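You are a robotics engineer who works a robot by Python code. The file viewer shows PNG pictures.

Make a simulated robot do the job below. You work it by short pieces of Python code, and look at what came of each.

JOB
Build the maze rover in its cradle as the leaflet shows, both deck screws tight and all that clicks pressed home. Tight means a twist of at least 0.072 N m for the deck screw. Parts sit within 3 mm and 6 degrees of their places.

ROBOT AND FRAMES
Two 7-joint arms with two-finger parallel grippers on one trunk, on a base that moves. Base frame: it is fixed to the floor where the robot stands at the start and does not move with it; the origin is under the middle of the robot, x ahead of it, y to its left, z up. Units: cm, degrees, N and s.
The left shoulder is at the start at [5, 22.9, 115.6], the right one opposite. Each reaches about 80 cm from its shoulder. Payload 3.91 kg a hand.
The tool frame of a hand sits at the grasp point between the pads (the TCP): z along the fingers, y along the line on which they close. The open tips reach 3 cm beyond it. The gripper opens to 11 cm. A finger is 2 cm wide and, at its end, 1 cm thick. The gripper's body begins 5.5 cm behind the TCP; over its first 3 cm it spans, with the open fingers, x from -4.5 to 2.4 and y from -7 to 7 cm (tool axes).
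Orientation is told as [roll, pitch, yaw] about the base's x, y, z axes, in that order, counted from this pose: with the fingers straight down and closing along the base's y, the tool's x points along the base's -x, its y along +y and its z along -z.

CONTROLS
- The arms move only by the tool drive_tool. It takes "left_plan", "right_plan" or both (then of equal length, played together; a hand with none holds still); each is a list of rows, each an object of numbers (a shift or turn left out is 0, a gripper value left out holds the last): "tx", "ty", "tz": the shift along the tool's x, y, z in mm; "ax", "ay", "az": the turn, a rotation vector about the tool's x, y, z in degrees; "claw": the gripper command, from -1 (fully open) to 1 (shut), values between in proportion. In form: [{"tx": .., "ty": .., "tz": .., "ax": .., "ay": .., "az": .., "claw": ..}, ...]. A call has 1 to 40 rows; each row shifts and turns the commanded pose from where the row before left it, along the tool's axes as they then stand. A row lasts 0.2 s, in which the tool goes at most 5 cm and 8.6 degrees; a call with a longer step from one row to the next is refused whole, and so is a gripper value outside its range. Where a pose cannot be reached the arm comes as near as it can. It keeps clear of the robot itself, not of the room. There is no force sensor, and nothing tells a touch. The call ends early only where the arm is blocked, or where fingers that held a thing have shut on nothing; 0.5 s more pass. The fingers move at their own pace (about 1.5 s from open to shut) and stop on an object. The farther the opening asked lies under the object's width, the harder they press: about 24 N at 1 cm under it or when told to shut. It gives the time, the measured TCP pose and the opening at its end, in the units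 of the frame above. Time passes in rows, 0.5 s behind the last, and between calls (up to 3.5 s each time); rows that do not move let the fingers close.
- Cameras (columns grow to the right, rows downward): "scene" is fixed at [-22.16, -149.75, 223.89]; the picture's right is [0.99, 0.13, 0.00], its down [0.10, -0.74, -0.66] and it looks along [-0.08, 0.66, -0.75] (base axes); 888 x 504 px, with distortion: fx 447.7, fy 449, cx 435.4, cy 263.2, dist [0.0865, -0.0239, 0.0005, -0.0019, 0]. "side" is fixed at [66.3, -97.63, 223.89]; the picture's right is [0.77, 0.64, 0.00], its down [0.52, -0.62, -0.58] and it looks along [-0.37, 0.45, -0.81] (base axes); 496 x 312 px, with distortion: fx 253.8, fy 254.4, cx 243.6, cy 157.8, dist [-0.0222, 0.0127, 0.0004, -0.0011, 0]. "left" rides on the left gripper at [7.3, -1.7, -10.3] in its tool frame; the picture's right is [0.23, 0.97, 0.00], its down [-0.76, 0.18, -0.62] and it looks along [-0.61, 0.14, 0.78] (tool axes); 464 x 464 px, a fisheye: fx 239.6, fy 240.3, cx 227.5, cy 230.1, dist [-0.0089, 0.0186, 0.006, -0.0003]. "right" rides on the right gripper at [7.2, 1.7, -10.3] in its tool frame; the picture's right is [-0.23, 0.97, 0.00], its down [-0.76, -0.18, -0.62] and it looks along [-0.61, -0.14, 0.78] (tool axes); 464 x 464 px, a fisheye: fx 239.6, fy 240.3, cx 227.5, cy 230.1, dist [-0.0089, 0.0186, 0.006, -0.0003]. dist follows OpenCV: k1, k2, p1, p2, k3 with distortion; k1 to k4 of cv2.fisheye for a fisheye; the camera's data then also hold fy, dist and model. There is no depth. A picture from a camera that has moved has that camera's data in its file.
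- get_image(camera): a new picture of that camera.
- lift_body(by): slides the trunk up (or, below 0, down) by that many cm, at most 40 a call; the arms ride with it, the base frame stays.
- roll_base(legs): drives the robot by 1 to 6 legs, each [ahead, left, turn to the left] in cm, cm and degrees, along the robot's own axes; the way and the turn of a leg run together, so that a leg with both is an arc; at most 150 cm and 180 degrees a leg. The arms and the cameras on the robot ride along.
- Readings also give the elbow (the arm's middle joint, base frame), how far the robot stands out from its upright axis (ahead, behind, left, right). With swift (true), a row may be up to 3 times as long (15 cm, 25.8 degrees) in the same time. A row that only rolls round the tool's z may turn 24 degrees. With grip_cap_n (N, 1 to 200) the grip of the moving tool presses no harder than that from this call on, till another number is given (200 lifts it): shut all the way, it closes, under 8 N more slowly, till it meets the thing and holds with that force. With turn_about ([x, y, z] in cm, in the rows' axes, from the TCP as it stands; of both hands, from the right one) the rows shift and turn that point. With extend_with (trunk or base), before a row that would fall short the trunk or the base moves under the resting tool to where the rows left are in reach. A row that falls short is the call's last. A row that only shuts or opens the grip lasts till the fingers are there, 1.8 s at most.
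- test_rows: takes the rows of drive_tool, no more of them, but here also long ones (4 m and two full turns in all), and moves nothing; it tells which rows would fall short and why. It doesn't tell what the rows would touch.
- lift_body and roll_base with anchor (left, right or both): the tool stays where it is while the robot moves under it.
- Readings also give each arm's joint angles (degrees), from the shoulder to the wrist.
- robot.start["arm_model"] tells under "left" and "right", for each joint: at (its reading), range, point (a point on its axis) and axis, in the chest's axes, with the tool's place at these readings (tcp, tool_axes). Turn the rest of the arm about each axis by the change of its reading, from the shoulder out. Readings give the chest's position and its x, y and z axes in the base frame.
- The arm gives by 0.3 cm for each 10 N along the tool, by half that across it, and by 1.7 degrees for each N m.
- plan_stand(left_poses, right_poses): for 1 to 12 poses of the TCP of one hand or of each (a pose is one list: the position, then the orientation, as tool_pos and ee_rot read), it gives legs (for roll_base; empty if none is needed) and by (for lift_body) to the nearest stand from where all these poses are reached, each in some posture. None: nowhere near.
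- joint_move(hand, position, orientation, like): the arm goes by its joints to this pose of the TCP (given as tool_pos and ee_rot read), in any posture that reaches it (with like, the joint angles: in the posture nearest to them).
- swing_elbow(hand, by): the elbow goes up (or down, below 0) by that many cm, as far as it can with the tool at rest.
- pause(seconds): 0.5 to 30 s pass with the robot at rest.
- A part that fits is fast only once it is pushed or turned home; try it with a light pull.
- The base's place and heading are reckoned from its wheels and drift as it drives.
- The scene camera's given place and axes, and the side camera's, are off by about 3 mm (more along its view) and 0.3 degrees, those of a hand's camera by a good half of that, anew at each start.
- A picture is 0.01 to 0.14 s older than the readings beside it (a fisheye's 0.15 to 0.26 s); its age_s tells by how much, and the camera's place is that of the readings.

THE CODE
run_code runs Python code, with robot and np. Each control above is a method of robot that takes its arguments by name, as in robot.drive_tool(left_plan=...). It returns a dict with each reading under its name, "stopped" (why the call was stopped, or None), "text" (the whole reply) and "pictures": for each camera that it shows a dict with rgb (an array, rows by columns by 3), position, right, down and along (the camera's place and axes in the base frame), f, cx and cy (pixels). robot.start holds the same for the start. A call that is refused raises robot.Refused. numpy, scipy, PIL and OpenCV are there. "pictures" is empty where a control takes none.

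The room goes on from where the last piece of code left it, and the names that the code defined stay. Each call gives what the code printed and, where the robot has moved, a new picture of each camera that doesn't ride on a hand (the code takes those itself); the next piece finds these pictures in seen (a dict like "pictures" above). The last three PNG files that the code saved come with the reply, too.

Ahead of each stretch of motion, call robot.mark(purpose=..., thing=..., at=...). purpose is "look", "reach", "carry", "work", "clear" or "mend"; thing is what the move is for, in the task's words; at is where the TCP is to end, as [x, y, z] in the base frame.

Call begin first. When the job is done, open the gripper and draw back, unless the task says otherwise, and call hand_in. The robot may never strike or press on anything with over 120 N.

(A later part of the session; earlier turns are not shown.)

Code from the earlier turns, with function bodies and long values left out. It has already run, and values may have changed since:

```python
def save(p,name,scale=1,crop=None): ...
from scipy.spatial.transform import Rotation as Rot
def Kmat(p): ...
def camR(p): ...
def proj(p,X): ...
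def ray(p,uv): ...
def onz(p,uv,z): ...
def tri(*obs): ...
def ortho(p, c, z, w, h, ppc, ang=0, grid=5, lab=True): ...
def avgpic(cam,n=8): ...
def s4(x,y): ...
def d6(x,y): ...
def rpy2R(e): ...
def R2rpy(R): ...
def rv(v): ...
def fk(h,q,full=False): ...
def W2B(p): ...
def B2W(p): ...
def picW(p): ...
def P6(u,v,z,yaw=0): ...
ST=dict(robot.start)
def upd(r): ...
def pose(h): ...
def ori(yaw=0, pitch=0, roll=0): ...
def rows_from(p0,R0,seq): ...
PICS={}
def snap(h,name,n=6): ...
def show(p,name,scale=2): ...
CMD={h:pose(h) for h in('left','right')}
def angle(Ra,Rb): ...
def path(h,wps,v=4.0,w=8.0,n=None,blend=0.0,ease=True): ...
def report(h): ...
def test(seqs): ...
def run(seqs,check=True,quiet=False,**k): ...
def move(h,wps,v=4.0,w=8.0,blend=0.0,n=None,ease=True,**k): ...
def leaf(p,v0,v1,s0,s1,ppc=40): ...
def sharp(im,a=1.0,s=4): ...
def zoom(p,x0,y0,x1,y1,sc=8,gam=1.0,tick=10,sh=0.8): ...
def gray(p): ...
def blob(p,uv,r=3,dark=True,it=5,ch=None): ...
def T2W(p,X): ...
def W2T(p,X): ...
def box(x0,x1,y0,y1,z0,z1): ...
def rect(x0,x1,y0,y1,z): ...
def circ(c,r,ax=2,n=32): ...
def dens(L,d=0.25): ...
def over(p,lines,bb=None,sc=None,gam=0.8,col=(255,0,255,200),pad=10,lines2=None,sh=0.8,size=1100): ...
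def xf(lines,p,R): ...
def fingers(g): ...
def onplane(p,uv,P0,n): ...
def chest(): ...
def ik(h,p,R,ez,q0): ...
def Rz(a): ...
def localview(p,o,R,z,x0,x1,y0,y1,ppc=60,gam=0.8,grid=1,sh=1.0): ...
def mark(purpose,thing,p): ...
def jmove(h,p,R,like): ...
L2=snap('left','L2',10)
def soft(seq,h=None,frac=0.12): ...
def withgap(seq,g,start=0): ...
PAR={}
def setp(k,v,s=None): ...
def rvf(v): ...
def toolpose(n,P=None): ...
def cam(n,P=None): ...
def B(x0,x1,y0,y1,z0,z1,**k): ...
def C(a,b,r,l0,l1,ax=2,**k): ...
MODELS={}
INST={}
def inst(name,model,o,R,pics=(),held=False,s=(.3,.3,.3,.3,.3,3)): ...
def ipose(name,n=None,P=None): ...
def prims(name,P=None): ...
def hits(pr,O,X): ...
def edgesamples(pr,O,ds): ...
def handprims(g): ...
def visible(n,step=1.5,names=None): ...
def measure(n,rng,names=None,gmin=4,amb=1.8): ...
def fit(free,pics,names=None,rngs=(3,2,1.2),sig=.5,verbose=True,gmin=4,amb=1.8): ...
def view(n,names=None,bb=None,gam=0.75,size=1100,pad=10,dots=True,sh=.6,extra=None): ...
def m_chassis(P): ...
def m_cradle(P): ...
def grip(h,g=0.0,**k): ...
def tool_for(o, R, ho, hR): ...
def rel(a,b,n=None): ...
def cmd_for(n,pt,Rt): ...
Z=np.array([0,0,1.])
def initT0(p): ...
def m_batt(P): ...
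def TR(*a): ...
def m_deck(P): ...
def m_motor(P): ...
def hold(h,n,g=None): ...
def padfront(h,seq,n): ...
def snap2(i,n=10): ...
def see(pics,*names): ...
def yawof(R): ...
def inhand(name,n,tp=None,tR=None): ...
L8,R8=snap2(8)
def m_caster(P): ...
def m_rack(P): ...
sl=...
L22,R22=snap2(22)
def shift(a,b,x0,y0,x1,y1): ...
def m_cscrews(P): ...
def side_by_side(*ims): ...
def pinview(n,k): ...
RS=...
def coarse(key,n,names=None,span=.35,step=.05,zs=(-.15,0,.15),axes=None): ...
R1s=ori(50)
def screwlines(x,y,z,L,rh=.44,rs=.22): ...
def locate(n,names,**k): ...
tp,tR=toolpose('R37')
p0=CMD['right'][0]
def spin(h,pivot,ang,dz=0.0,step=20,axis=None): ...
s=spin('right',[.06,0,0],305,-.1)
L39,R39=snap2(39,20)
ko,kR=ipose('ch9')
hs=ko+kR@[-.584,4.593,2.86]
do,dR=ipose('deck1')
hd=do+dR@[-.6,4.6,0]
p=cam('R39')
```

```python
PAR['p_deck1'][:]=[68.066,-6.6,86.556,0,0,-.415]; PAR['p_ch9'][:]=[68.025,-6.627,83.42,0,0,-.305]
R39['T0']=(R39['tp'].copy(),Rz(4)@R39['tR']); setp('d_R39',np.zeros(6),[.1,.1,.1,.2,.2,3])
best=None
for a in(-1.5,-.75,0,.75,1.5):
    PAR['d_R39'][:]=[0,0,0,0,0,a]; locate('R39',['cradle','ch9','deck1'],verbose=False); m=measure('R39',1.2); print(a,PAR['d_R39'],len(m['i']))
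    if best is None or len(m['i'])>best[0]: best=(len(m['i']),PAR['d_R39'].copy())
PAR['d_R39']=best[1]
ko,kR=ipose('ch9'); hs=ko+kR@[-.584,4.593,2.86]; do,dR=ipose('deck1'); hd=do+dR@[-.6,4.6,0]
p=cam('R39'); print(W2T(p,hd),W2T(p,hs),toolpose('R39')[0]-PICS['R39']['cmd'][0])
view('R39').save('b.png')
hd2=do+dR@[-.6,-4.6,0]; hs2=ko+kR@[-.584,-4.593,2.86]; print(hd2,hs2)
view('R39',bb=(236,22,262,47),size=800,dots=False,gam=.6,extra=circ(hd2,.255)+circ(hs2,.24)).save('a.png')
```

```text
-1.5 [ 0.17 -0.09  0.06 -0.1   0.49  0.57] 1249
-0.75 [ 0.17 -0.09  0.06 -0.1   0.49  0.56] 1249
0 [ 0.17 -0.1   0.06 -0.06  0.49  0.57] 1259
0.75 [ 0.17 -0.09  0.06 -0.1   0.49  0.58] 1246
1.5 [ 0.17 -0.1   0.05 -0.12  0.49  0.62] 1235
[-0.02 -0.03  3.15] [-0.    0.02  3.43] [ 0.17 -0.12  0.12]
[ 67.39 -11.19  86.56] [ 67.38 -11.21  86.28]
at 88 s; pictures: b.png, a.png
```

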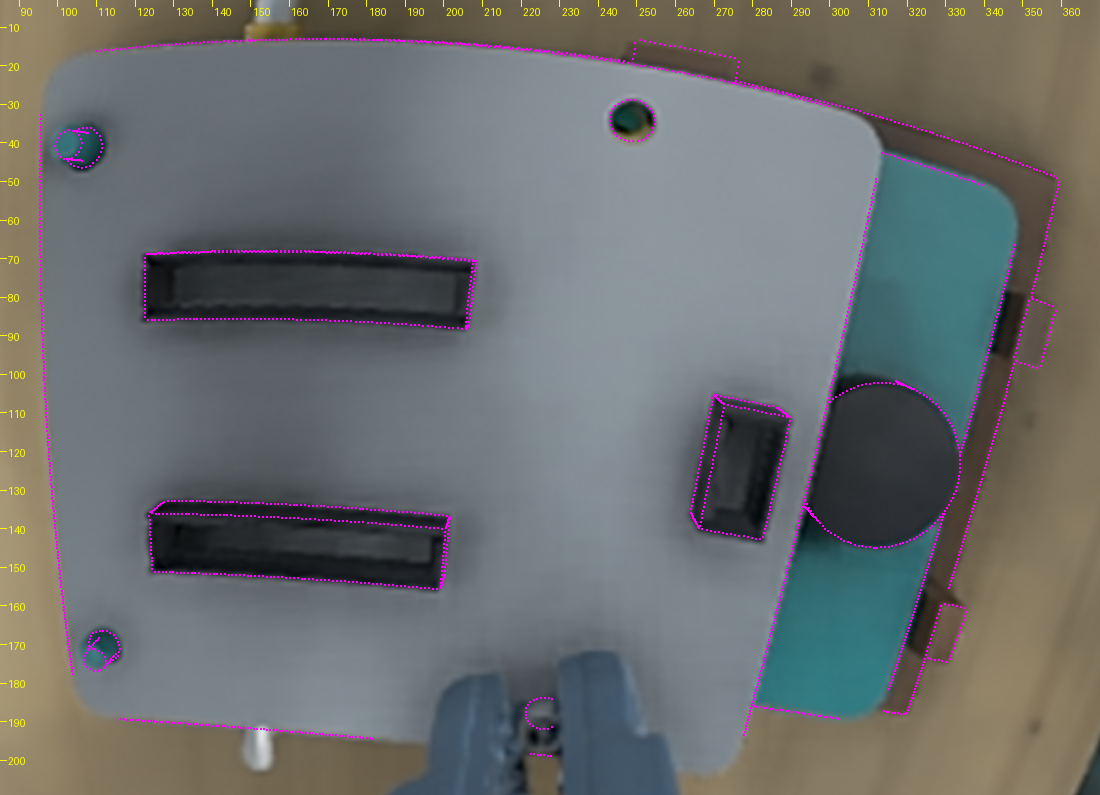

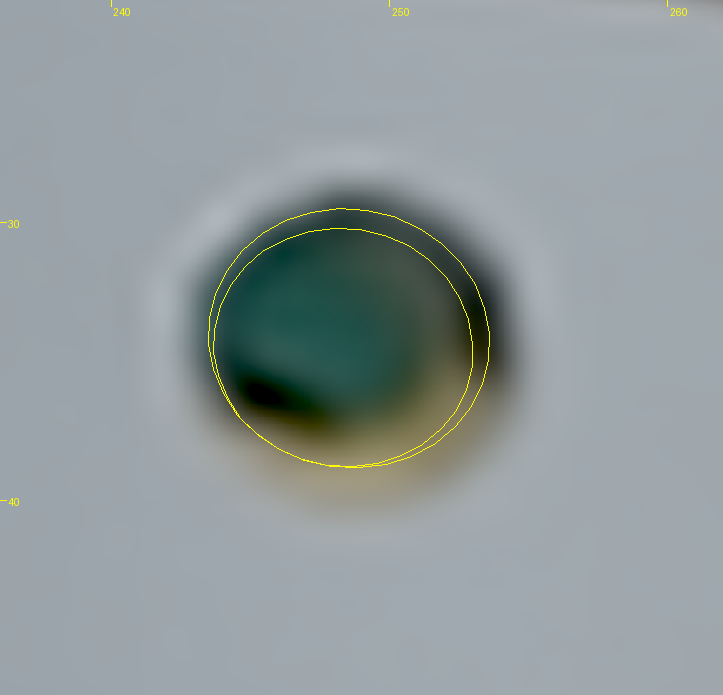

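```python
p0,Rc=CMD['right']
mark('clear','the first deck screw',p0+Z*3)
run({'right':[(p0,Rc,2.2)]},quiet=True)
L40,R40=snap2(40,20)
gS=np.array([81.26,-40.73,83.16+2.47]); pcS=gS+[-.15,0,-.08]
mark('reach','the second deck screw',gS)
s=soft(path('right',[(p0+Z*2,None),(p0+[1,-2.5,3.6],ori(-243)),(p0+[7,-19,3.8],ori(-170)),(pcS+[-.5,1.5,5],ori(-94)),(pcS+Z*3,RS),(pcS+Z*.9,None)],v=3,w=8.3,blend=.5))
run({'right':s+[s[-1]]})
L41,R41=snap2(41); see('R41','rack')
locate('R41',['rack']); p=cam('R41'); print(W2T(p,[81.26,-40.73,83.16]))
view('R41',bb=(180,130,270,250),size=900,extra=circ([81.26,-40.73,83.16],.45)).save('a.png')
view('R39',bb=(195,160,255,215),dots=False,size=700).save('b.png'); zoom(R40,195,160,255,215,12).save('b.png')
```

```text
t=94.1 right at [ 81.19 -40.84  86.39] rpy [ -0.1   0.2 -90.4] err [ 0.08 -0.11 -0.06] rot [0.2 0.1 0.2] gap 2.22 q [70.5, 55.8, -78.6, 74.1, -99.0, 82.5, -72.4] elbow [ 52.69 -47.57 109.69] chest z 115.6
{'R41': (231, 0.11)}
d_R41 [ 0.02   0.203 -0.059  0.119 -0.008  0.029] +- [0.013 0.025 0.023 0.135 0.157 0.044]
[-0.11  0.03  3.18]
at 94 s; pictures: scene, side, a.png, b.png
```

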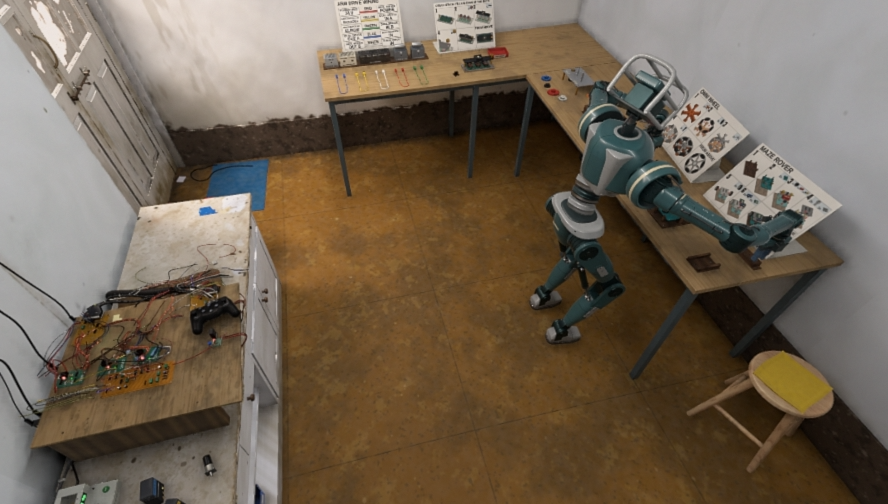

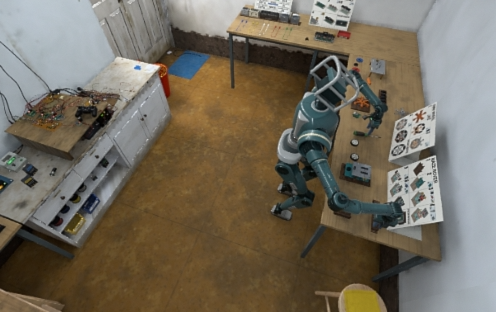

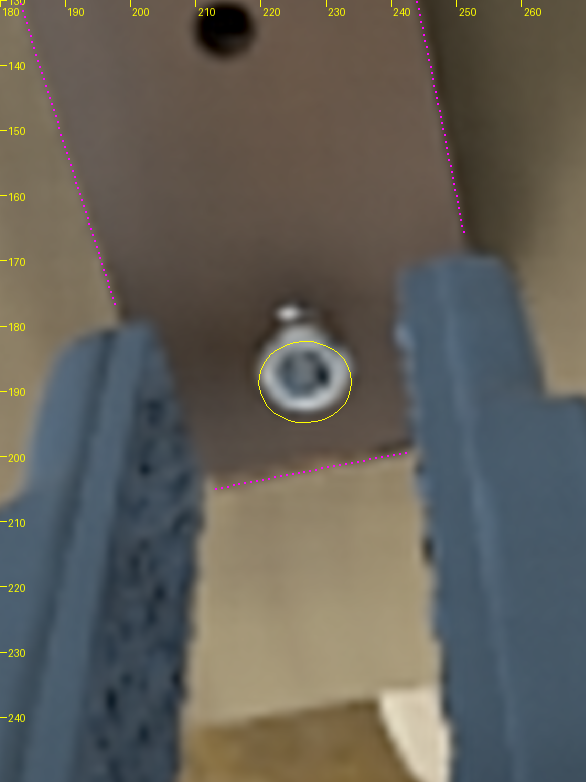

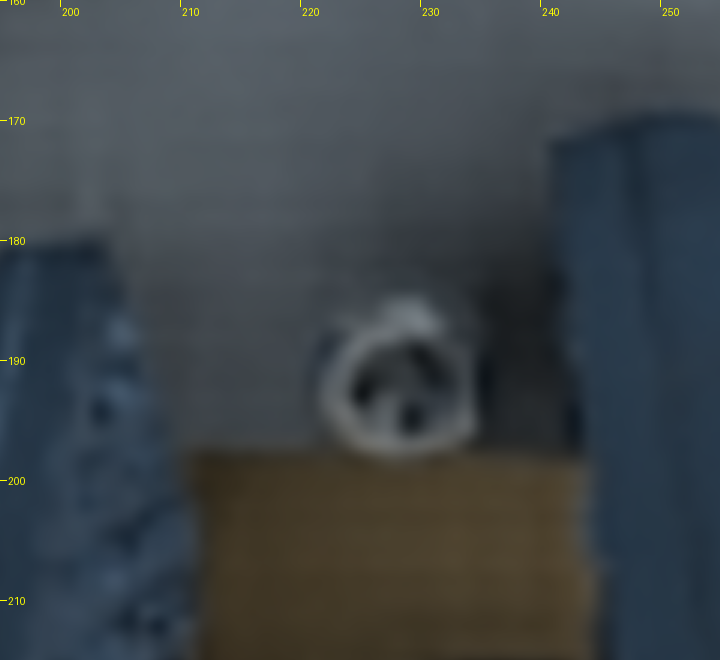

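```python
tp,tR=toolpose('R41'); pc=CMD['right'][0]+tR@[-.05,.02,.7]
run({'right':[(pc+Z*.3,RS),(pc,RS),(pc,RS,0)]})
L42,R42=snap2(42,20)
p0=CMD['right'][0]; R2s=ori(40); pt=hd2+Z*4.4-R2s@[.03,0,0]-[.07,-.05,0]
if .55<ST['right_finger_gap']<1.05:
    mark('carry','the second deck screw',hd2+Z*3.2)
    s=soft(path('right',[(p0+Z*2.5,None),(p0+[-2,0,6],ori(-75)),(pt+[3,-8,3.4],ori(15)),(pt+Z*1.8,R2s),(pt,None)],v=2.4,w=8.3,blend=.5)); run({'right':s+[s[-1]]})
L43,R43=snap2(43,20); see('R43','cradle','ch9','deck1','mA1','mB1','cas1')
locate('R43',['cradle','deck1']); fit(['d_R43','p_deck1','p_ch9'],['R43'],names=['cradle','deck1','ch9'],rngs=(2,1.2))
ko,kR=ipose('ch9'); do,dR=ipose('deck1'); hd2=do+dR@[-.62,-4.6,0]; hs2=ko+kR@[-.584,-4.593,2.86]
p=cam('R43'); print(W2T(p,hd2),W2T(p,hs2))
view('R43').save('a.png')
side_by_side(zoom(R42,212,167,242,202,18,.7,5,sh=.6),view('R43',bb=(212,167,242,202),size=720,dots=False,gam=.7,extra=xf(screwlines(.03,0,2.48,1.56,rs=.21),p['tp'],p['tR'])+circ(hd2,.255)),view('R43',bb=(212,167,242,202),size=720,dots=False,gam=.9)).save('b.png')
```

```text
t=95.6 right at [ 81.32 -40.85  85.69] rpy [ -0.2   0.2 -90.4] err [ 0.19 -0.07 -0.06] rot [0.2 0.2 0.2] gap 0.82 q [70.0, 55.3, -78.7, 73.2, -99.2, 81.8, -72.8] elbow [ 52.49 -47.33 109.47] chest z 115.6
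t=100.1 right at [ 67.53 -10.97  90.69] rpy [-0.2  0.1 39.9] err [ 0.18  0.15 -0.27] rot [-0.22 -0.05 -0.1 ] gap 0.82 q [75.5, 36.3, -84.9, 116.3, -102.1, 92.1, -141.3] elbow [ 60.01 -40.01 109.27] chest z 115.55
{'R43': (551, 0.25)}
d_R43 [ 0.125 -0.022  0.23  -0.106  0.274  0.056] +- [0.011 0.012 0.011 0.069 0.09  0.04 ]
{'R43': (706, 0.17)}
d_R43 [-0.024 -0.071  0.171  0.175 -0.09   0.025] +- [0.014 0.015 0.019 0.084 0.085 0.037]
p_deck1 [67.909 -6.675 86.591 -0.04   0.017 -0.117] +- [0.014 0.019 0.032 0.093 0.095 0.114]
p_ch9 [67.925 -6.668 83.382 -0.    -0.    -0.148] +- [0.008 0.022 0.019 0.02  0.02  0.099]
[0.31 0.02 4.28] [ 0.26 -0.    4.63]
at 100 s; pictures: scene, side, a.png, b.png
```

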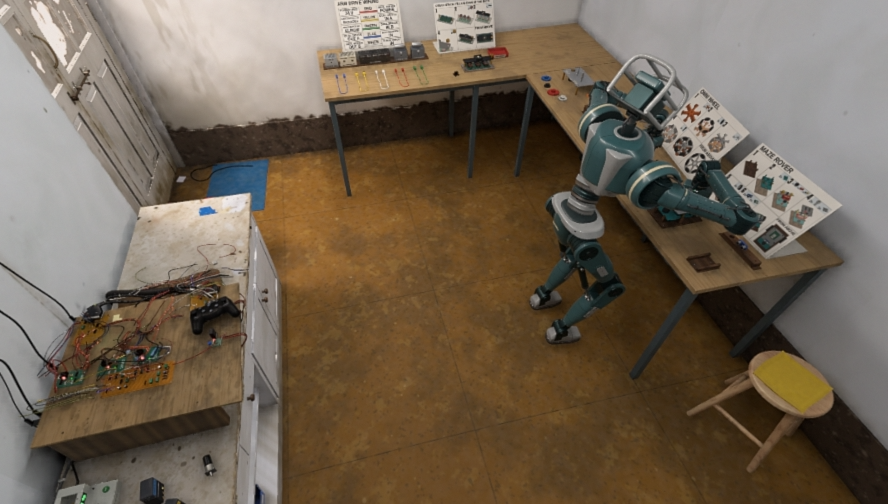

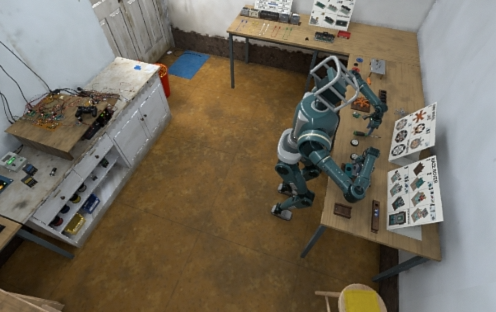

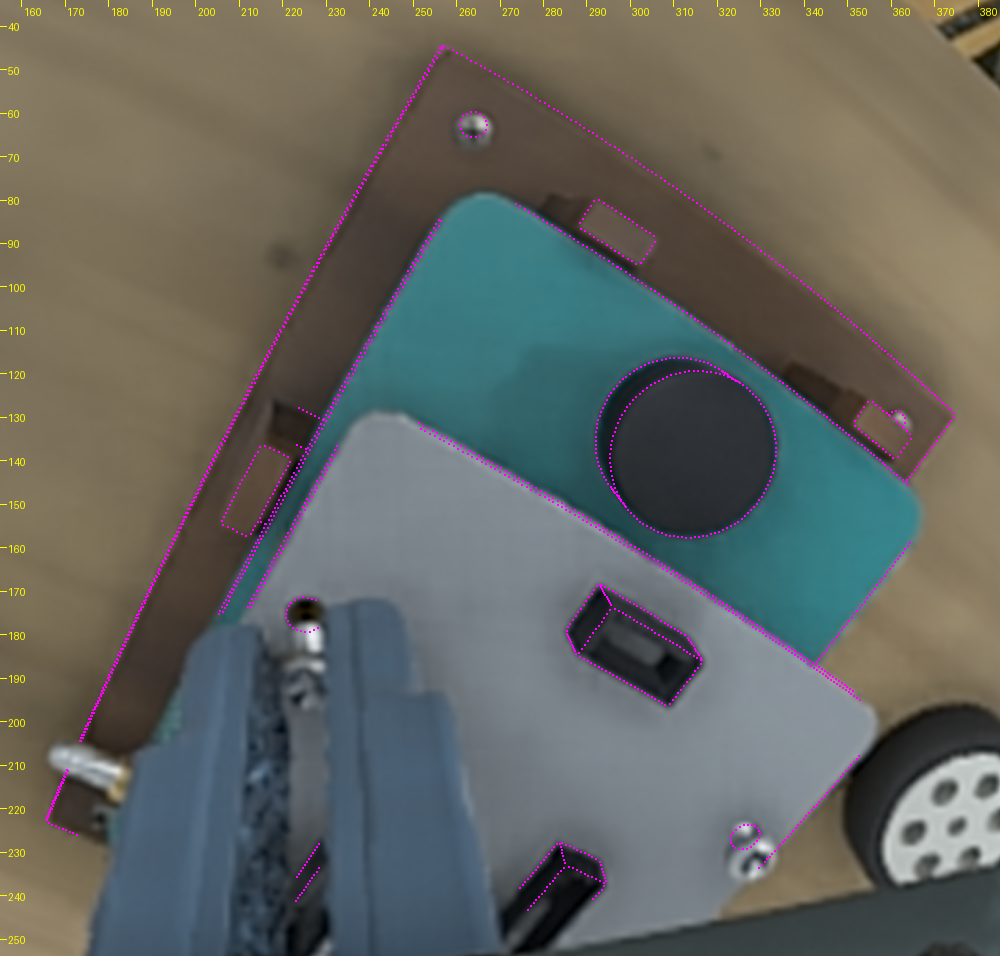

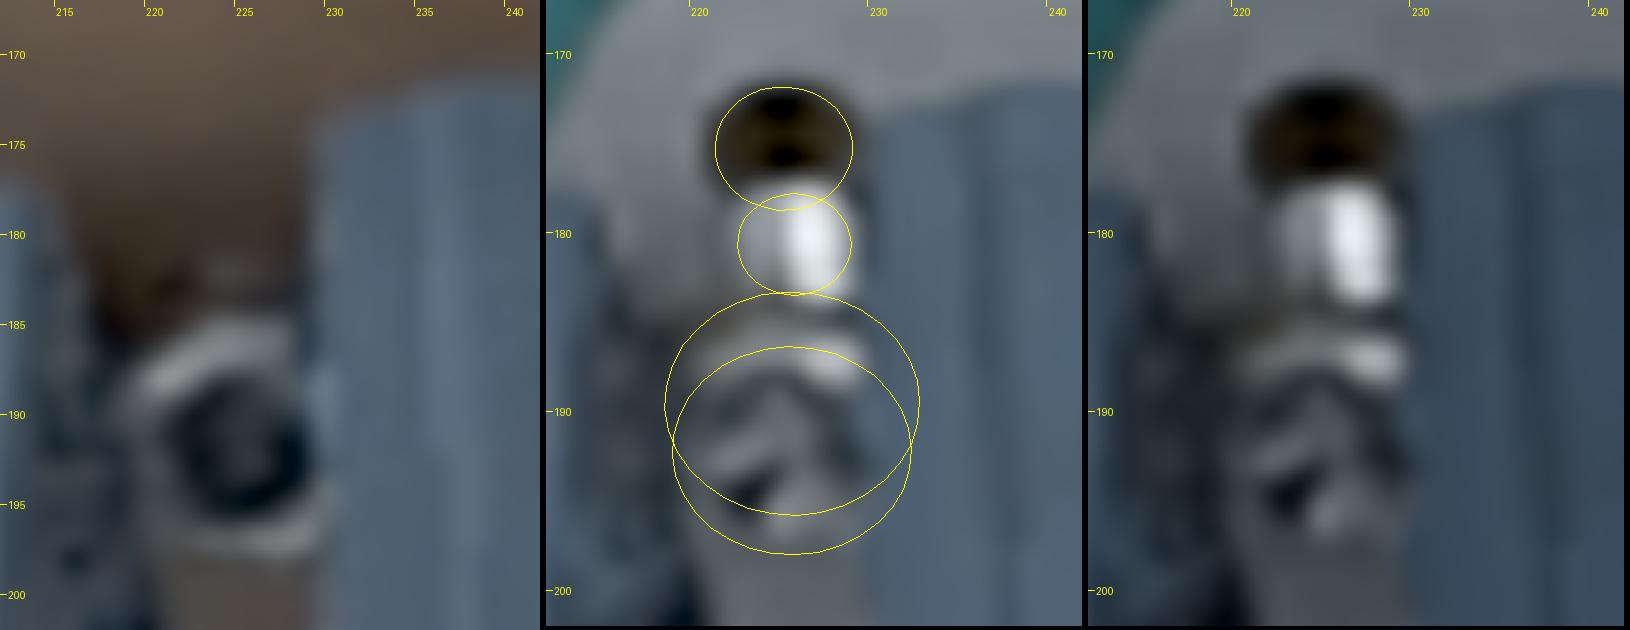

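```python
tp,tR=toolpose('R43'); pc=CMD['right'][0]+tR@[.21,.02,.06]
run({'right':[(pc,R2s),(pc,R2s)]})
L44,R44=snap2(44,20); see('R44','cradle','ch9','deck1','mA1','mB1','cas1')
locate('R44',['cradle','deck1','ch9'])
p=cam('R44'); print(W2T(p,hd2),W2T(p,hs2))
side_by_side(view('R44',bb=(212,167,242,202),size=800,dots=False,gam=.7,extra=xf(circ([.08,-.02,4.05],.21),p['tp'],p['tR'])+circ(hd2,.255)),view('R44',bb=(212,167,242,202),size=800,dots=False,gam=.9)).save('a.png')
```

```text
t=100.6 right at [ 67.34 -11.31  90.76] rpy [-0.2  0.1 39.8] err [ 0.17 -0.07 -0.14] rot [-0.22 -0.05 -0.2 ] gap 0.82 q [75.4, 36.7, -84.9, 116.7, -102.1, 92.1, -141.2] elbow [ 59.4  -40.38 109.2 ] chest z 115.55
{'R44': (604, 0.16)}
d_R44 [ 0.017  0.158 -0.018  0.204 -0.151  0.082] +- [0.009 0.01  0.01  0.058 0.069 0.038]
[0.16 0.   4.17] [ 0.11 -0.02  4.52]
at 101 s; pictures: scene, side, a.png
```

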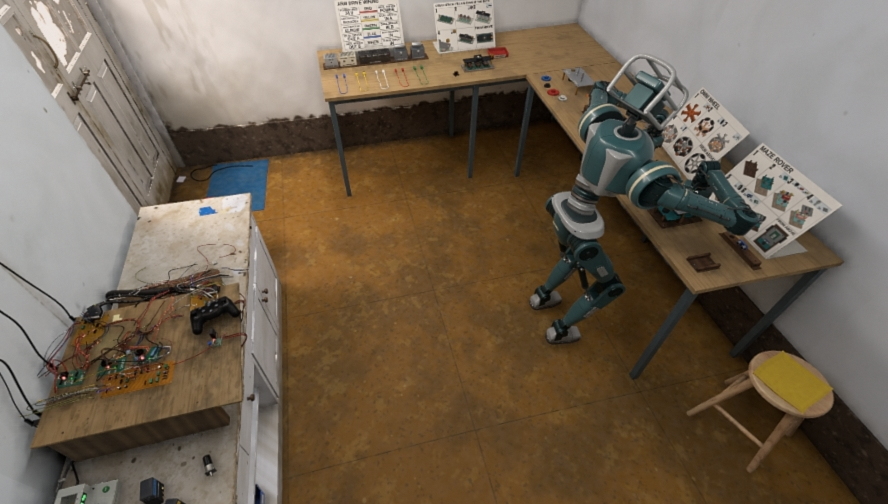

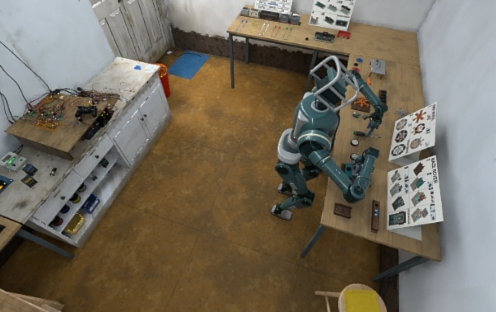

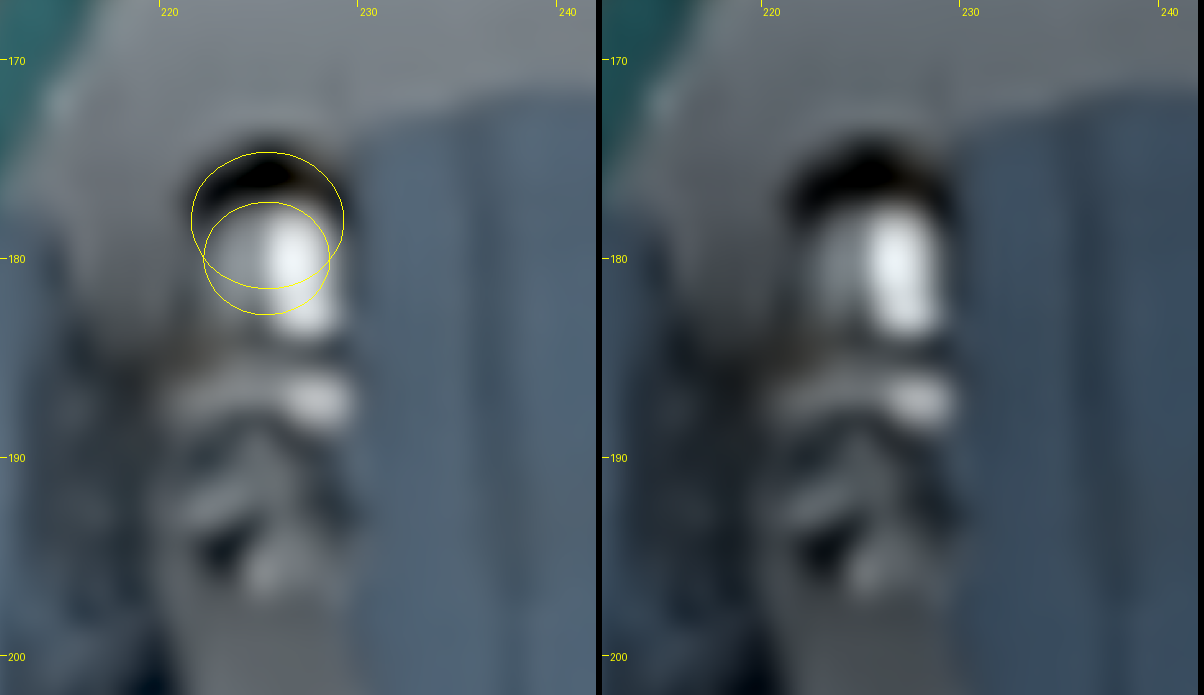

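```python
tp,tR=toolpose('R44'); p0=CMD['right'][0]; mark('work','the second deck screw',p0-Z*1.05)
run({'right':[(p0+tR@d,R2s) for d in ([.04,0,.1],[.04,0,.25],[.03,0,.42],[.02,0,.58],[.02,0,.72],[.02,0,.72])]})
L45,R45=snap2(45,20); see('R45','cradle','ch9','deck1','mA1','mB1','cas1')
locate('R45',['cradle','deck1','ch9'])
p=cam('R45'); print(W2T(p,hd2),W2T(p,hs2),toolpose('R45')[0]-PICS['R45']['cmd'][0])
side_by_side(view('R45',bb=(212,167,242,202),size=800,dots=False,gam=.7,extra=circ(hd2,.255)),view('R45',bb=(212,167,242,202),size=800,dots=False,gam=.9)).save('a.png')
```

```text
t=101.9 right at [ 67.25 -11.29  89.95] rpy [-0.2  0.1 39.8] err [ 0.09 -0.04 -0.23] rot [-0.22 -0.05 -0.2 ] gap 0.82 q [74.7, 36.7, -85.5, 116.5, -103.1, 91.4, -141.3] elbow [ 59.58 -40.24 108.93] chest z 115.55
{'R45': (567, 0.21)}
d_R45 [ 0.024  0.084  0.107 -0.084 -0.28   0.032] +- [0.01  0.011 0.014 0.064 0.08  0.04 ]
[0.05 0.01 3.47] [-0.   -0.01  3.83] [ 0.1   0.03 -0.11]
at 102 s; pictures: scene, side, a.png
```

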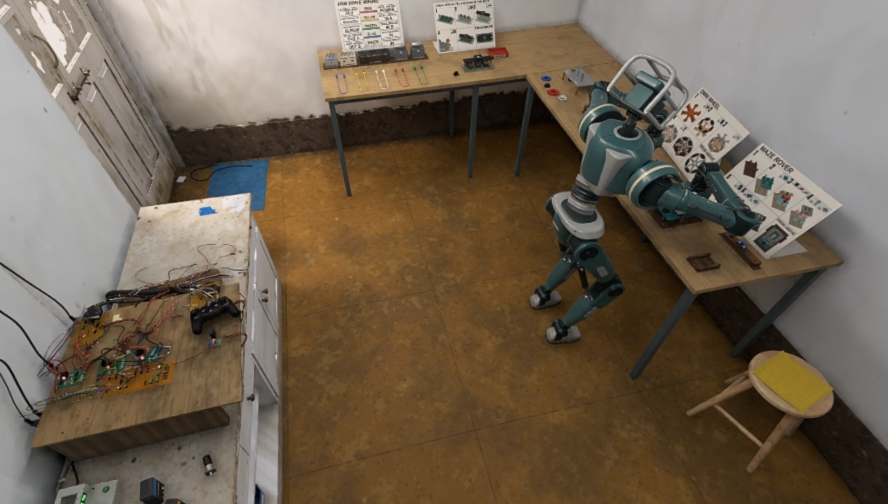

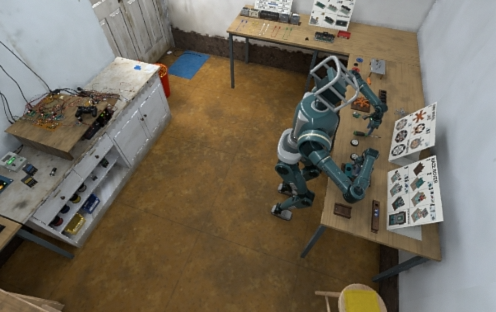

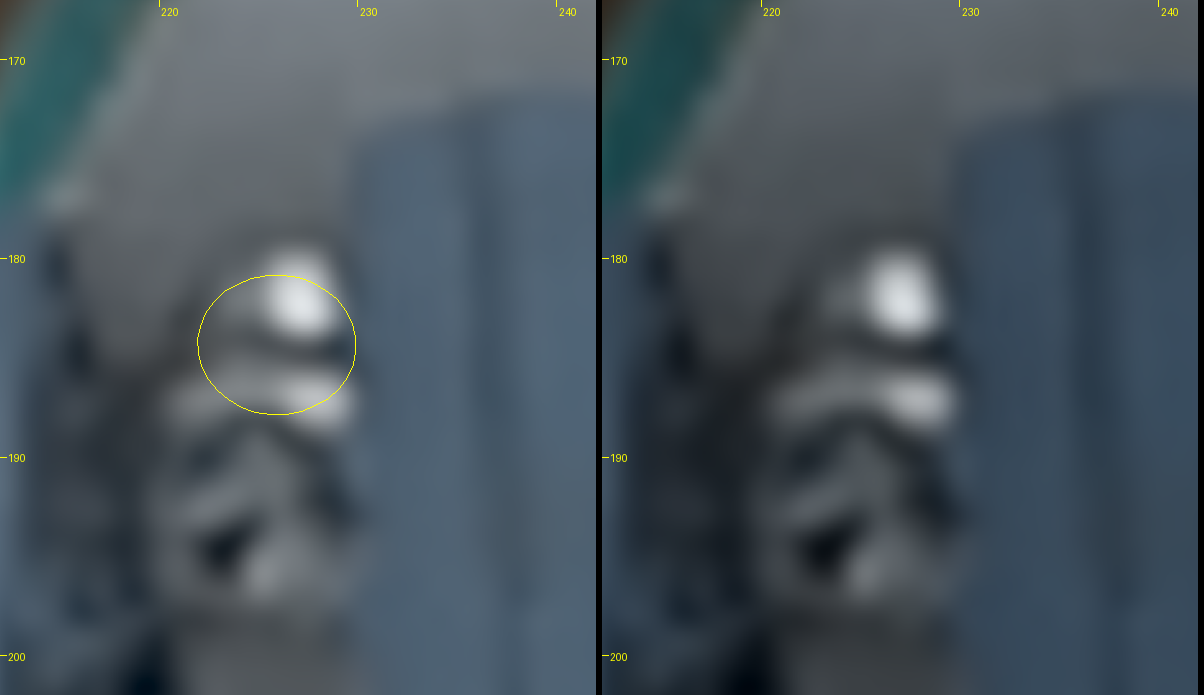

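```python
inst('deck1b','deck',[68.066,-6.6,86.556],Rz(-.415)@INST['deck1']['R'],['R40'],s=(.1,.1,.03,.05,.05,.4))
see('R40','cradle','cas1'); inst('ch9b','chassis',*ipose('ch9'),['R40'],s=(.05,.05,.02,.02,.02,.2))
locate('R40',['cradle','deck1b'],verbose=False); fit(['d_R40','p_deck1b','p_ch9b'],['R40'],names=['cradle','deck1b','ch9b'],rngs=(2,1.2))
for n,p in PICS.items():
    if n[0]=='R' and 'cmd' in p and np.abs(PAR['d_'+n]).max()>0:
        tp,tR=toolpose(n); print(n,p['cmd'][0],round(R2rpy(p['cmd'][1])[2]),'true-cmd',tp-p['cmd'][0],np.degrees(Rot.from_matrix(tR@p['cmd'][1].T).as_rotvec()),'read-cmd',p['tp']-p['cmd'][0])
```

```text
{'R40': (1157, 0.17)}
d_R40 [0.224 0.217 0.015 0.154 0.007 0.028] +- [0.016 0.014 0.016 0.063 0.07  0.066]
p_deck1b [67.91  -6.674 86.542  0.006  0.02   0.161] +- [0.011 0.012 0.017 0.046 0.047 0.073]
p_ch9b [67.93  -6.701 83.391  0.     0.    -0.158] +- [0.01  0.012 0.015 0.02  0.02  0.085]
R5 [ 66. -26.  97.] 0 true-cmd [-0.05 -0.01  0.07] [-0.13 -0.05  0.16] read-cmd [-0.08 -0.05  0.01]
R6 [ 66. -26.  97.] 0 true-cmd [-0.05 -0.01  0.08] [-0.12  0.01  0.15] read-cmd [-0.12 -0.05  0.05]
R7 [ 65.96 -22.5   83.6 ] -4 true-cmd [ 0.08 -0.   -0.07] [-0.17  0.33  0.19] read-cmd [ 0.06 -0.01  0.04]
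R8 [67.39 -6.72 88.97] -91 true-cmd [ 0.1  -0.02  0.01] [-0.18  0.16  0.07] read-cmd [ 0.   -0.03 -0.05]
R9 [67.38 -6.59 86.94] -90 true-cmd [ 0.13 -0.06  0.57] [ 0.27  0.22 -0.27] read-cmd [ 0.19 -0.12  0.5 ]
R10 [67.38 -6.59 87.77] -90 true-cmd [ 0.04 -0.02 -0.16] [ 0.14  0.23 -0.29] read-cmd [-0.01 -0.    0.  ]
R11 [67.38 -6.59 87.77] -90 true-cmd [ 0.04 -0.02 -0.16] [ 0.15  0.23 -0.29] read-cmd [-0.01 -0.    0.  ]
R12 [67.35 -6.59 86.6 ] -90 true-cmd [ 0.1  -0.02  0.9 ] [ 0.42  0.25 -0.24] read-cmd [0.08 0.02 0.85]
R13 [ 81.95 -11.61  83.51] -87 true-cmd [0.04 0.04 0.11] [ 0.11  0.34 -0.05] read-cmd [-0.02  0.06  0.04]
R14 [72.61 -4.22 89.72] -90 true-cmd [ 0.21  0.   -0.04] [-0.02  0.02  0.04] read-cmd [ 0.14  0.09 -0.15]
R15 [72.53 -4.14 86.86] -91 true-cmd [ 0.1  -0.09  0.6 ] [-0.1   0.03 -0.  ] read-cmd [ 0.09 -0.16  0.51]
R16 [72.5  -4.22 87.91] -91 true-cmd [ 0.05 -0.08 -0.05] [-0.03  0.2   0.01] read-cmd [0.09 0.04 0.  ]
R17 [72.55 -4.16 86.41] -91 true-cmd [ 0.08 -0.06  1.03] [ 0.   -0.15  0.06] read-cmd [ 0.09 -0.13  1.02]
R18 [72.55 -4.16 87.81] -91 true-cmd [ 0.01  0.02 -0.08] [-0.03  0.23  0.07] read-cmd [-0.    0.07 -0.07]
R19 [ 81.43 -26.63  87.93] -91 true-cmd [ 0.02  0.05 -0.06] [-0.13 -0.07 -0.31] read-cmd [-0.04  0.03 -0.06]
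R20 [ 81.42 -26.66  85.58] -90 true-cmd [ 0.13 -0.02  0.11] [-0.17 -0.15  0.02] read-cmd [ 0.05 -0.01  0.04]
R21 [ 81.34 -26.63  85.48] -90 true-cmd [ 0.12 -0.08  0.06] [-0.09 -0.23  0.12] read-cmd [-0.   -0.06  0.18]
R22 [62.21 -6.67 89.77] -90 true-cmd [ 0.14 -0.03  0.06] [-0.02  0.08  0.04] read-cmd [-0.08 -0.01 -0.04]
R23 [62.1  -6.66 86.19] -90 true-cmd [ 0.17 -0.02  0.83] [-0.05 -0.2   0.06] read-cmd [0.03 0.04 0.82]
R24 [62.1  -6.66 87.31] -90 true-cmd [ 0.16  0.02 -0.13] [-0.08  0.25 -0.05] read-cmd [ 0.19  0.01 -0.11]
R25 [ 63.14 -35.62  87.47] 179 true-cmd [ 0.2  -0.06  0.12] [ 0.2   0.01 -0.19] read-cmd [ 0.09 -0.03  0.15]
R27 [70.56 -6.66 90.84] 180 true-cmd [ 0.13 -0.11  0.07] [-0.12 -0.31 -0.25] read-cmd [ 0.   -0.   -0.06]
R28 [70.51 -6.58 90.03] 180 true-cmd [ 0.11 -0.13 -0.01] [ 0.04 -0.23 -0.22] read-cmd [-0.04 -0.07 -0.01]
R29 [70.51 -6.58 89.21] 180 true-cmd [ 0.13 -0.11  0.49] [-0.12 -0.21 -0.26] read-cmd [-0.03 -0.05  0.54]
R30 [ 81.28 -37.38  87.4 ] -91 true-cmd [0.25 0.04 0.01] [ 0.04 -0.32 -0.34] read-cmd [ 0.28  0.04 -0.11]
R31 [ 81.06 -37.44  85.57] -91 true-cmd [ 0.15 -0.07  0.11] [ 0.08  0.04 -0.41] read-cmd [ 0.13 -0.06 -0.06]
R33 [67.5  -1.96 91.37] 50 true-cmd [ 0.02 -0.14  0.02] [ 0.04 -0.19  0.  ] read-cmd [ 0.04 -0.07 -0.2 ]
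R34 [67.55 -1.8  90.82] 50 true-cmd [ 0.09 -0.03 -0.05] [-0.04 -0.11 -0.1 ] read-cmd [ 0.14  0.   -0.02]
R35 [67.49 -1.91 90.77] 50 true-cmd [ 0.13 -0.03  0.05] [-0.04 -0.13 -0.14] read-cmd [-0.06 -0.06 -0.1 ]
R36 [67.46 -1.95 90.31] 50 true-cmd [ 0.03 -0.03  0.  ] [-0.1  -0.09 -0.11] read-cmd [ 0.05 -0.06 -0.25]
R37 [67.43 -1.91 89.95] 50 true-cmd [ 0.07 -0.06 -0.02] [-0.08 -0.18 -0.09] read-cmd [ 0.07 -0.03  0.02]
R38 [67.43 -1.91 89.69] 50 true-cmd [ 0.08 -0.04  0.06] [-0.11 -0.21 -0.11] read-cmd [ 0.09 -0.08  0.05]
R39 [67.37 -1.9  89.59] 105 true-cmd [ 0.17 -0.12  0.12] [-0.01  0.39  4.37] read-cmd [ 0.   -0.02  0.06]
R40 [67.37 -1.9  89.59] 105 true-cmd [ 0.18 -0.14  0.09] [ 0.1  -0.22 -0.47] read-cmd [ 0.04 -0.01  0.08]
R41 [ 81.11 -40.73  86.45] -91 true-cmd [ 0.12  0.1  -0.11] [0.27 0.09 0.23] read-cmd [ 0.08 -0.11 -0.06]
R43 [ 67.35 -11.12  90.96] 40 true-cmd [ 0.14  0.04 -0.08] [-0.04 -0.12 -0.12] read-cmd [ 0.18  0.15 -0.27]
R44 [ 67.17 -11.24  90.9 ] 40 true-cmd [ 0.18  0.07 -0.13] [-0.   -0.21 -0.1 ] read-cmd [ 0.17 -0.07 -0.14]
R45 [ 67.16 -11.25  90.18] 40 true-cmd [ 0.1   0.03 -0.11] [-0.32 -0.32 -0.16] read-cmd [ 0.09 -0.04 -0.23]
at 102 s; pictures: none, as the robot has not moved
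```

```python
def m_wheel(P):
    rt,h,rh,rb,rl,rc,zt=P['wheel']
    return [C(0,0,rt,0,h-.02,noedge=1),C(0,0,rh,h,h),C(0,0,rb,h,h)]+[C(rc*np.cos(a),rc*np.sin(a),rl,h,h) for a in np.arange(6)*np.pi/3]
MODELS['wheel']=m_wheel; setp('wheel',[2.9,1.8,2.3,.3,.45,1.45,0],.1)
w1=TR(('R1',(334.45,33.3)),('L8',blob(L8,(329.5,74.5),4.5))); h1=onz(cam('L8'),blob(L8,(344,78.5),6),w1[2])
w2=TR(('L2',blob(L2,(345.5,29.5),4.5)),('L22',blob(L22,(125,31.3),5.5)),('L8',blob(L8,(291,203),3.5))); h2=onz(cam('L22'),blob(L22,(144.3,32.5),7),w2[2])
inst('w1','wheel',[w1[0],w1[1],79.92],Rz(yawof(np.c_[h1-w1,Z,Z])),['R1','L1b','L2','L8','R33','R43'],s=(.2,.2,.02,.05,.05,5))
inst('w2','wheel',[w2[0],w2[1],79.92],Rz(yawof(np.c_[h2-w2,Z,Z])),['R1','L1b','L2','L8','L22','L3'],s=(.2,.2,.02,.05,.05,5))
fit(['wheel','p_w1','p_w2','d_L8','d_L22'],['R1','L1b','L2','L3','L8','L22','R33','R43'],names=['w1','w2'])
dt=TR(('L1b',(233.2,209.3)),('L2',(379,214.3)),('R1',(446.5,134)),('L3',(414.5,261)),('L22',(203.3,256.5)))
dn=TR(('L1b',(238.3,171)),('L2',(404.3,143.3)),('R1',(450,84.5)),('L7',(432.5,73.5)))
a=(dn-dt)/np.linalg.norm(dn-dt); yy=np.cross(Z,a); yy/=np.linalg.norm(yy); RD=np.c_[a,yy,np.cross(a,yy)]; print(np.degrees(np.arcsin(a[2])),yawof(RD))
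def axview(n,o,a,s0,s1,w=2.5,ppc=45,**k):
    p=cam(n); c=p['position']-o; z=c-a*np.dot(c,a); z/=np.linalg.norm(z); return localview(p,o,np.c_[a,np.cross(z,a),z],0,s0,s1,-w,w,ppc=ppc,**k)
side_by_side(*[axview(n,dt,a,-1,22) for n in('L22','L2','L1b','R1','L7','L3')]).save('a.png')
```

```text
[66.19  7.58 81.54] [[-0.1, 0.1], [0.1, 0.2]]
[65.3  20.82 81.59] [[0.5, 0.7], [0.1, -0.1], [0.5, -0.4]]
{'R1': (174, 0.16), 'L1b': (237, 0.19), 'L2': (350, 0.07), 'L3': (64, 0.17), 'L8': (362, 0.07), 'L22': (244, 0.11), 'R33': (202, 0.22), 'R43': (90, 0.2)}
wheel [ 2.9    1.781  2.265  0.292  0.415  1.399 -0.   ] +- [0.1   0.016 0.002 0.006 0.002 0.003 0.1  ]
p_w1 [66.209  7.495 79.916 -0.002  0.004 -0.333] +- [0.004 0.004 0.016 0.049 0.049 0.171]
p_w2 [65.28  20.727 79.923  0.01   0.001  0.126] +- [0.005 0.007 0.016 0.049 0.049 0.163]
d_L8 [-0.09  -0.074  0.002 -0.02   0.011  0.158] +- [0.025 0.027 0.025 0.108 0.134 0.061]
d_L22 [-0.026 -0.094  0.025 -0.101  0.052  0.016] +- [0.029 0.026 0.043 0.136 0.144 0.129]
[83.89 32.4  80.61] [[0.2, 0.0], [0.0, -0.5], [0.1, -0.0], [-0.4, 0.3], [-0.3, 0.3]]
[74.05 31.13 81.24] [[0.4, -0.7], [0.4, -0.1], [0.5, 0.2], [-0.5, -2.6]]
3.6332404749021467 -172.65252863804037
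at 102 s; pictures: a.png
```

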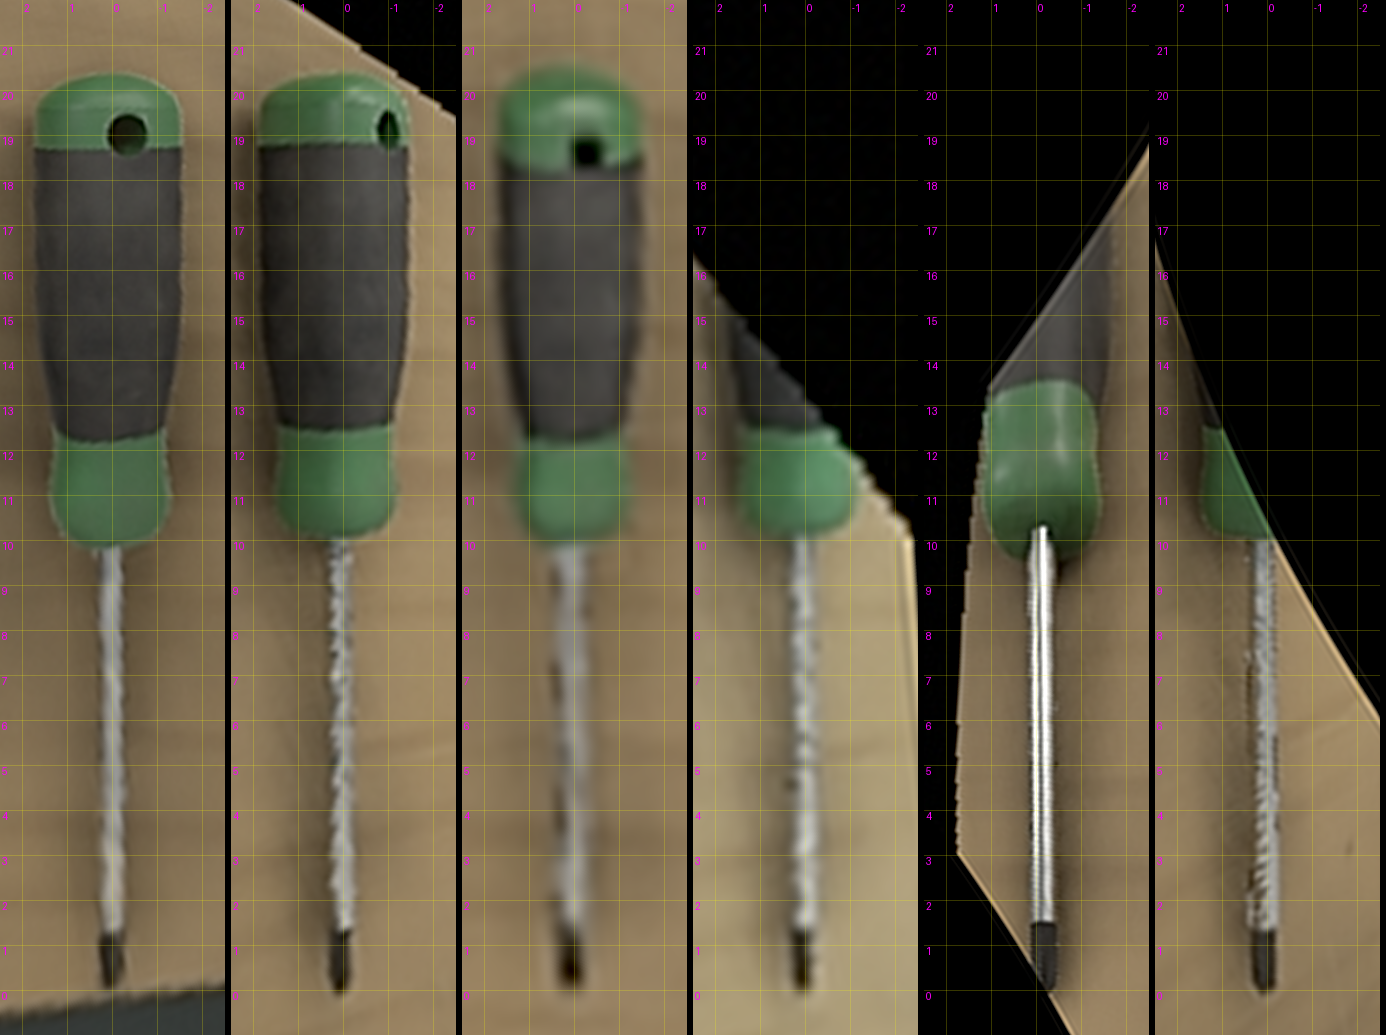

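```python
def m_driver(P):
    r1,r2,s1,s2,r3,sb=P['driver']
    return [C(0,0,r1,15.6,s2,0,norim=(-1,)),C(0,0,r1,s2,19.4,0,norim=(-1,1)),C(0,0,r2,10.7,11.3,0,norim=(-1,1)),C(0,0,r3,11.9,s1,0,norim=(-1,)),C(0,0,.28,sb,9.9,0,norim=(-1,1)),C(0,0,.27,.4,sb,0,norim=(-1,)),
            C(0,0,1.2,s1,13,0,noedge=1),C(0,0,1.38,13,15.6,0,noedge=1),C(0,0,1.2,10.2,11.9,0,noedge=1),C(0,0,1.4,19.4,20,0,noedge=1)]
MODELS['driver']=m_driver; setp('driver',[1.63,1.32,12.4,18.75,1.24,1.33],.08)
inst('drv0','driver',dt,RD,['L22','L2','L1b','R1','L7','L3'],s=(.05,.1,.15,.1,2,2))
fit(['driver','p_drv0'],['L22','L2','L1b','R1','L7','L3'],names=['drv0'])
o,R=ipose('drv0'); a=R[:,0]; print(np.degrees(np.arcsin(a[2])),yawof(R)+180,o+a*11.8,o+a*17)
gD=o+a*11.8; gD[2]=83.35; yD=yawof(R)+180
pcD,_=cmd_for('L22',gD,ori(yD)); RcD=ori(yD)
tp,tR=toolpose('R45'); p0=CMD['right'][0]
pre=[(p0+tR@d,R2s) for d in ([0,0,.15],[0,0,.3],[0,0,.39])]
keep=CMD['right']; CMD['right']=pre[-1]; s=spin('right',[.06,0,0],305,-.1); CMD['right']=keep
sr=pre+soft(s)+[s[-1]]
sl=padfront('left',withgap(soft(path('left',[(pcD,RcD)],v=1.3)),4.2),len(sr))
run({'right':sr,'left':sl},swift=True)
L46,R46=snap2(46,20); see('R46','cradle','ch9','deck1','mA1','mB1','cas1'); see('L46','drv0','w2')
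locate('R46',['cradle','deck1']); fit(['d_R46','p_deck1','p_ch9'],['R46'],names=['cradle','deck1','ch9'],rngs=(2,1.2))
ko,kR=ipose('ch9'); do,dR=ipose('deck1'); hd2=do+dR@[-.62,-4.6,0]
p=cam('R46'); print(W2T(p,hd2),toolpose('R46')[0]-PICS['R46']['cmd'][0])
locate('L46',['drv0','w2']); print(inhand('drv0','L46'))
view('R46').save('a.png'); view('L46').save('b.png')
```

```text
{'L22': (214, 0.3), 'L2': (173, 0.24), 'L1b': (109, 0.21), 'R1': (49, 0.33), 'L7': (98, 0.77), 'L3': (109, 0.37)}
driver [ 1.644  1.37  12.558 18.698  1.265  1.421] +- [0.005 0.018 0.035 0.035 0.01  0.038]
p_drv0 [83.808 32.478 80.437  0.    -0.203  0.6  ] +- [0.034 0.011 0.013 0.1   0.081 0.042]
3.431879905887923 7.946034078612797 [72.14 30.85 81.14] [67.   30.13 81.45]
Traceback (most recent call last):
  File "code74", line 15, in <module>
    sr=pre+soft(s)+[s[-1]]
           ~~~~^^^
  File "code17", line 6, in soft
    return seq[:-1]+[(a[0]+(b[0]-a[0])*(1-frac),R,b[2]),b]
                                                  ~^^^
IndexError: tuple index out of range
at 102 s; pictures: none, as the robot has not moved
```

```python
_soft=soft
def soft(seq,h=None,frac=.12): return _soft([tuple(x)+(None,)*(3-len(x)) for x in seq],h,frac)
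gD[2]=83.3; pcD,_=cmd_for('L22',gD,ori(yD))
sr=pre+soft(s)+[s[-1]]
sl=padfront('left',withgap(soft(path('left',[(pcD,RcD)],v=1.3)),4.2),len(sr))
run({'right':sr,'left':sl},swift=True)
L46,R46=snap2(46,20); see('R46','cradle','ch9','deck1','mA1','mB1','cas1'); see('L46','drv0','w2')
locate('R46',['cradle','deck1']); fit(['d_R46','p_deck1','p_ch9'],['R46'],names=['cradle','deck1','ch9'],rngs=(2,1.2))
ko,kR=ipose('ch9'); do,dR=ipose('deck1'); hd2=do+dR@[-.62,-4.6,0]
p=cam('R46'); print(W2T(p,hd2),toolpose('R46')[0]-PICS['R46']['cmd'][0])
locate('L46',['drv0','w2']); print(inhand('drv0','L46'))
view('R46').save('a.png'); view('L46').save('b.png')
```

```text
t=106.8 right at [ 67.14 -11.4   89.76] rpy [-0.1 -0.2 95. ] err [ 0.03 -0.16  0.07] rot [ 0.21 -0.08 -0.  ] gap 0.82 q [58.5, 34.1, -67.9, 116.8, -112.2, 103.6, 159.3] elbow [ 57.23 -39.06 102.24] chest z 115.68
t=106.8 left at [72.09 30.94 83.45] rpy [ 0.3 -0.3  7.9] err [0.05 0.06 0.11] rot [ 0.34 -0.26 -0.05] gap 4.21 q [77.1, 63.6, -98.5, 105.5, -101.7, 72.3, -127.3] elbow [ 50.    49.46 111.86] chest z 115.68
{'R46': (549, 0.16)}
d_R46 [ 0.069  0.183  0.007  0.308 -0.146  0.015] +- [0.008 0.007 0.009 0.058 0.05  0.038]
{'R46': (772, 0.16)}
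d_R46 [0.111 0.201 0.042 0.142 0.033 0.01 ] +- [0.017 0.017 0.013 0.114 0.077 0.044]
p_deck1 [67.944 -6.648 86.603  0.044  0.018 -0.272] +- [0.013 0.016 0.019 0.095 0.095 0.09 ]
p_ch9 [67.898 -6.628 83.385 -0.    -0.003  0.267] +- [0.011 0.011 0.015 0.02  0.02  0.079]
[0.04 0.02 3.21] [0.16 0.02 0.12]
{'L46': (487, 0.26)}
d_L46 [-0.065  0.086 -0.036 -0.107 -0.026  0.09 ] +- [0.004 0.005 0.015 0.083 0.11  0.029]
(array([-11.85,  -0.21,   3.06]), array([[ 1.  ,  0.  , -0.07],
       [ 0.  , -1.  ,  0.  ],
       [-0.07, -0.  , -1.  ]]))
at 107 s; pictures: scene, side, a.png, b.png
```

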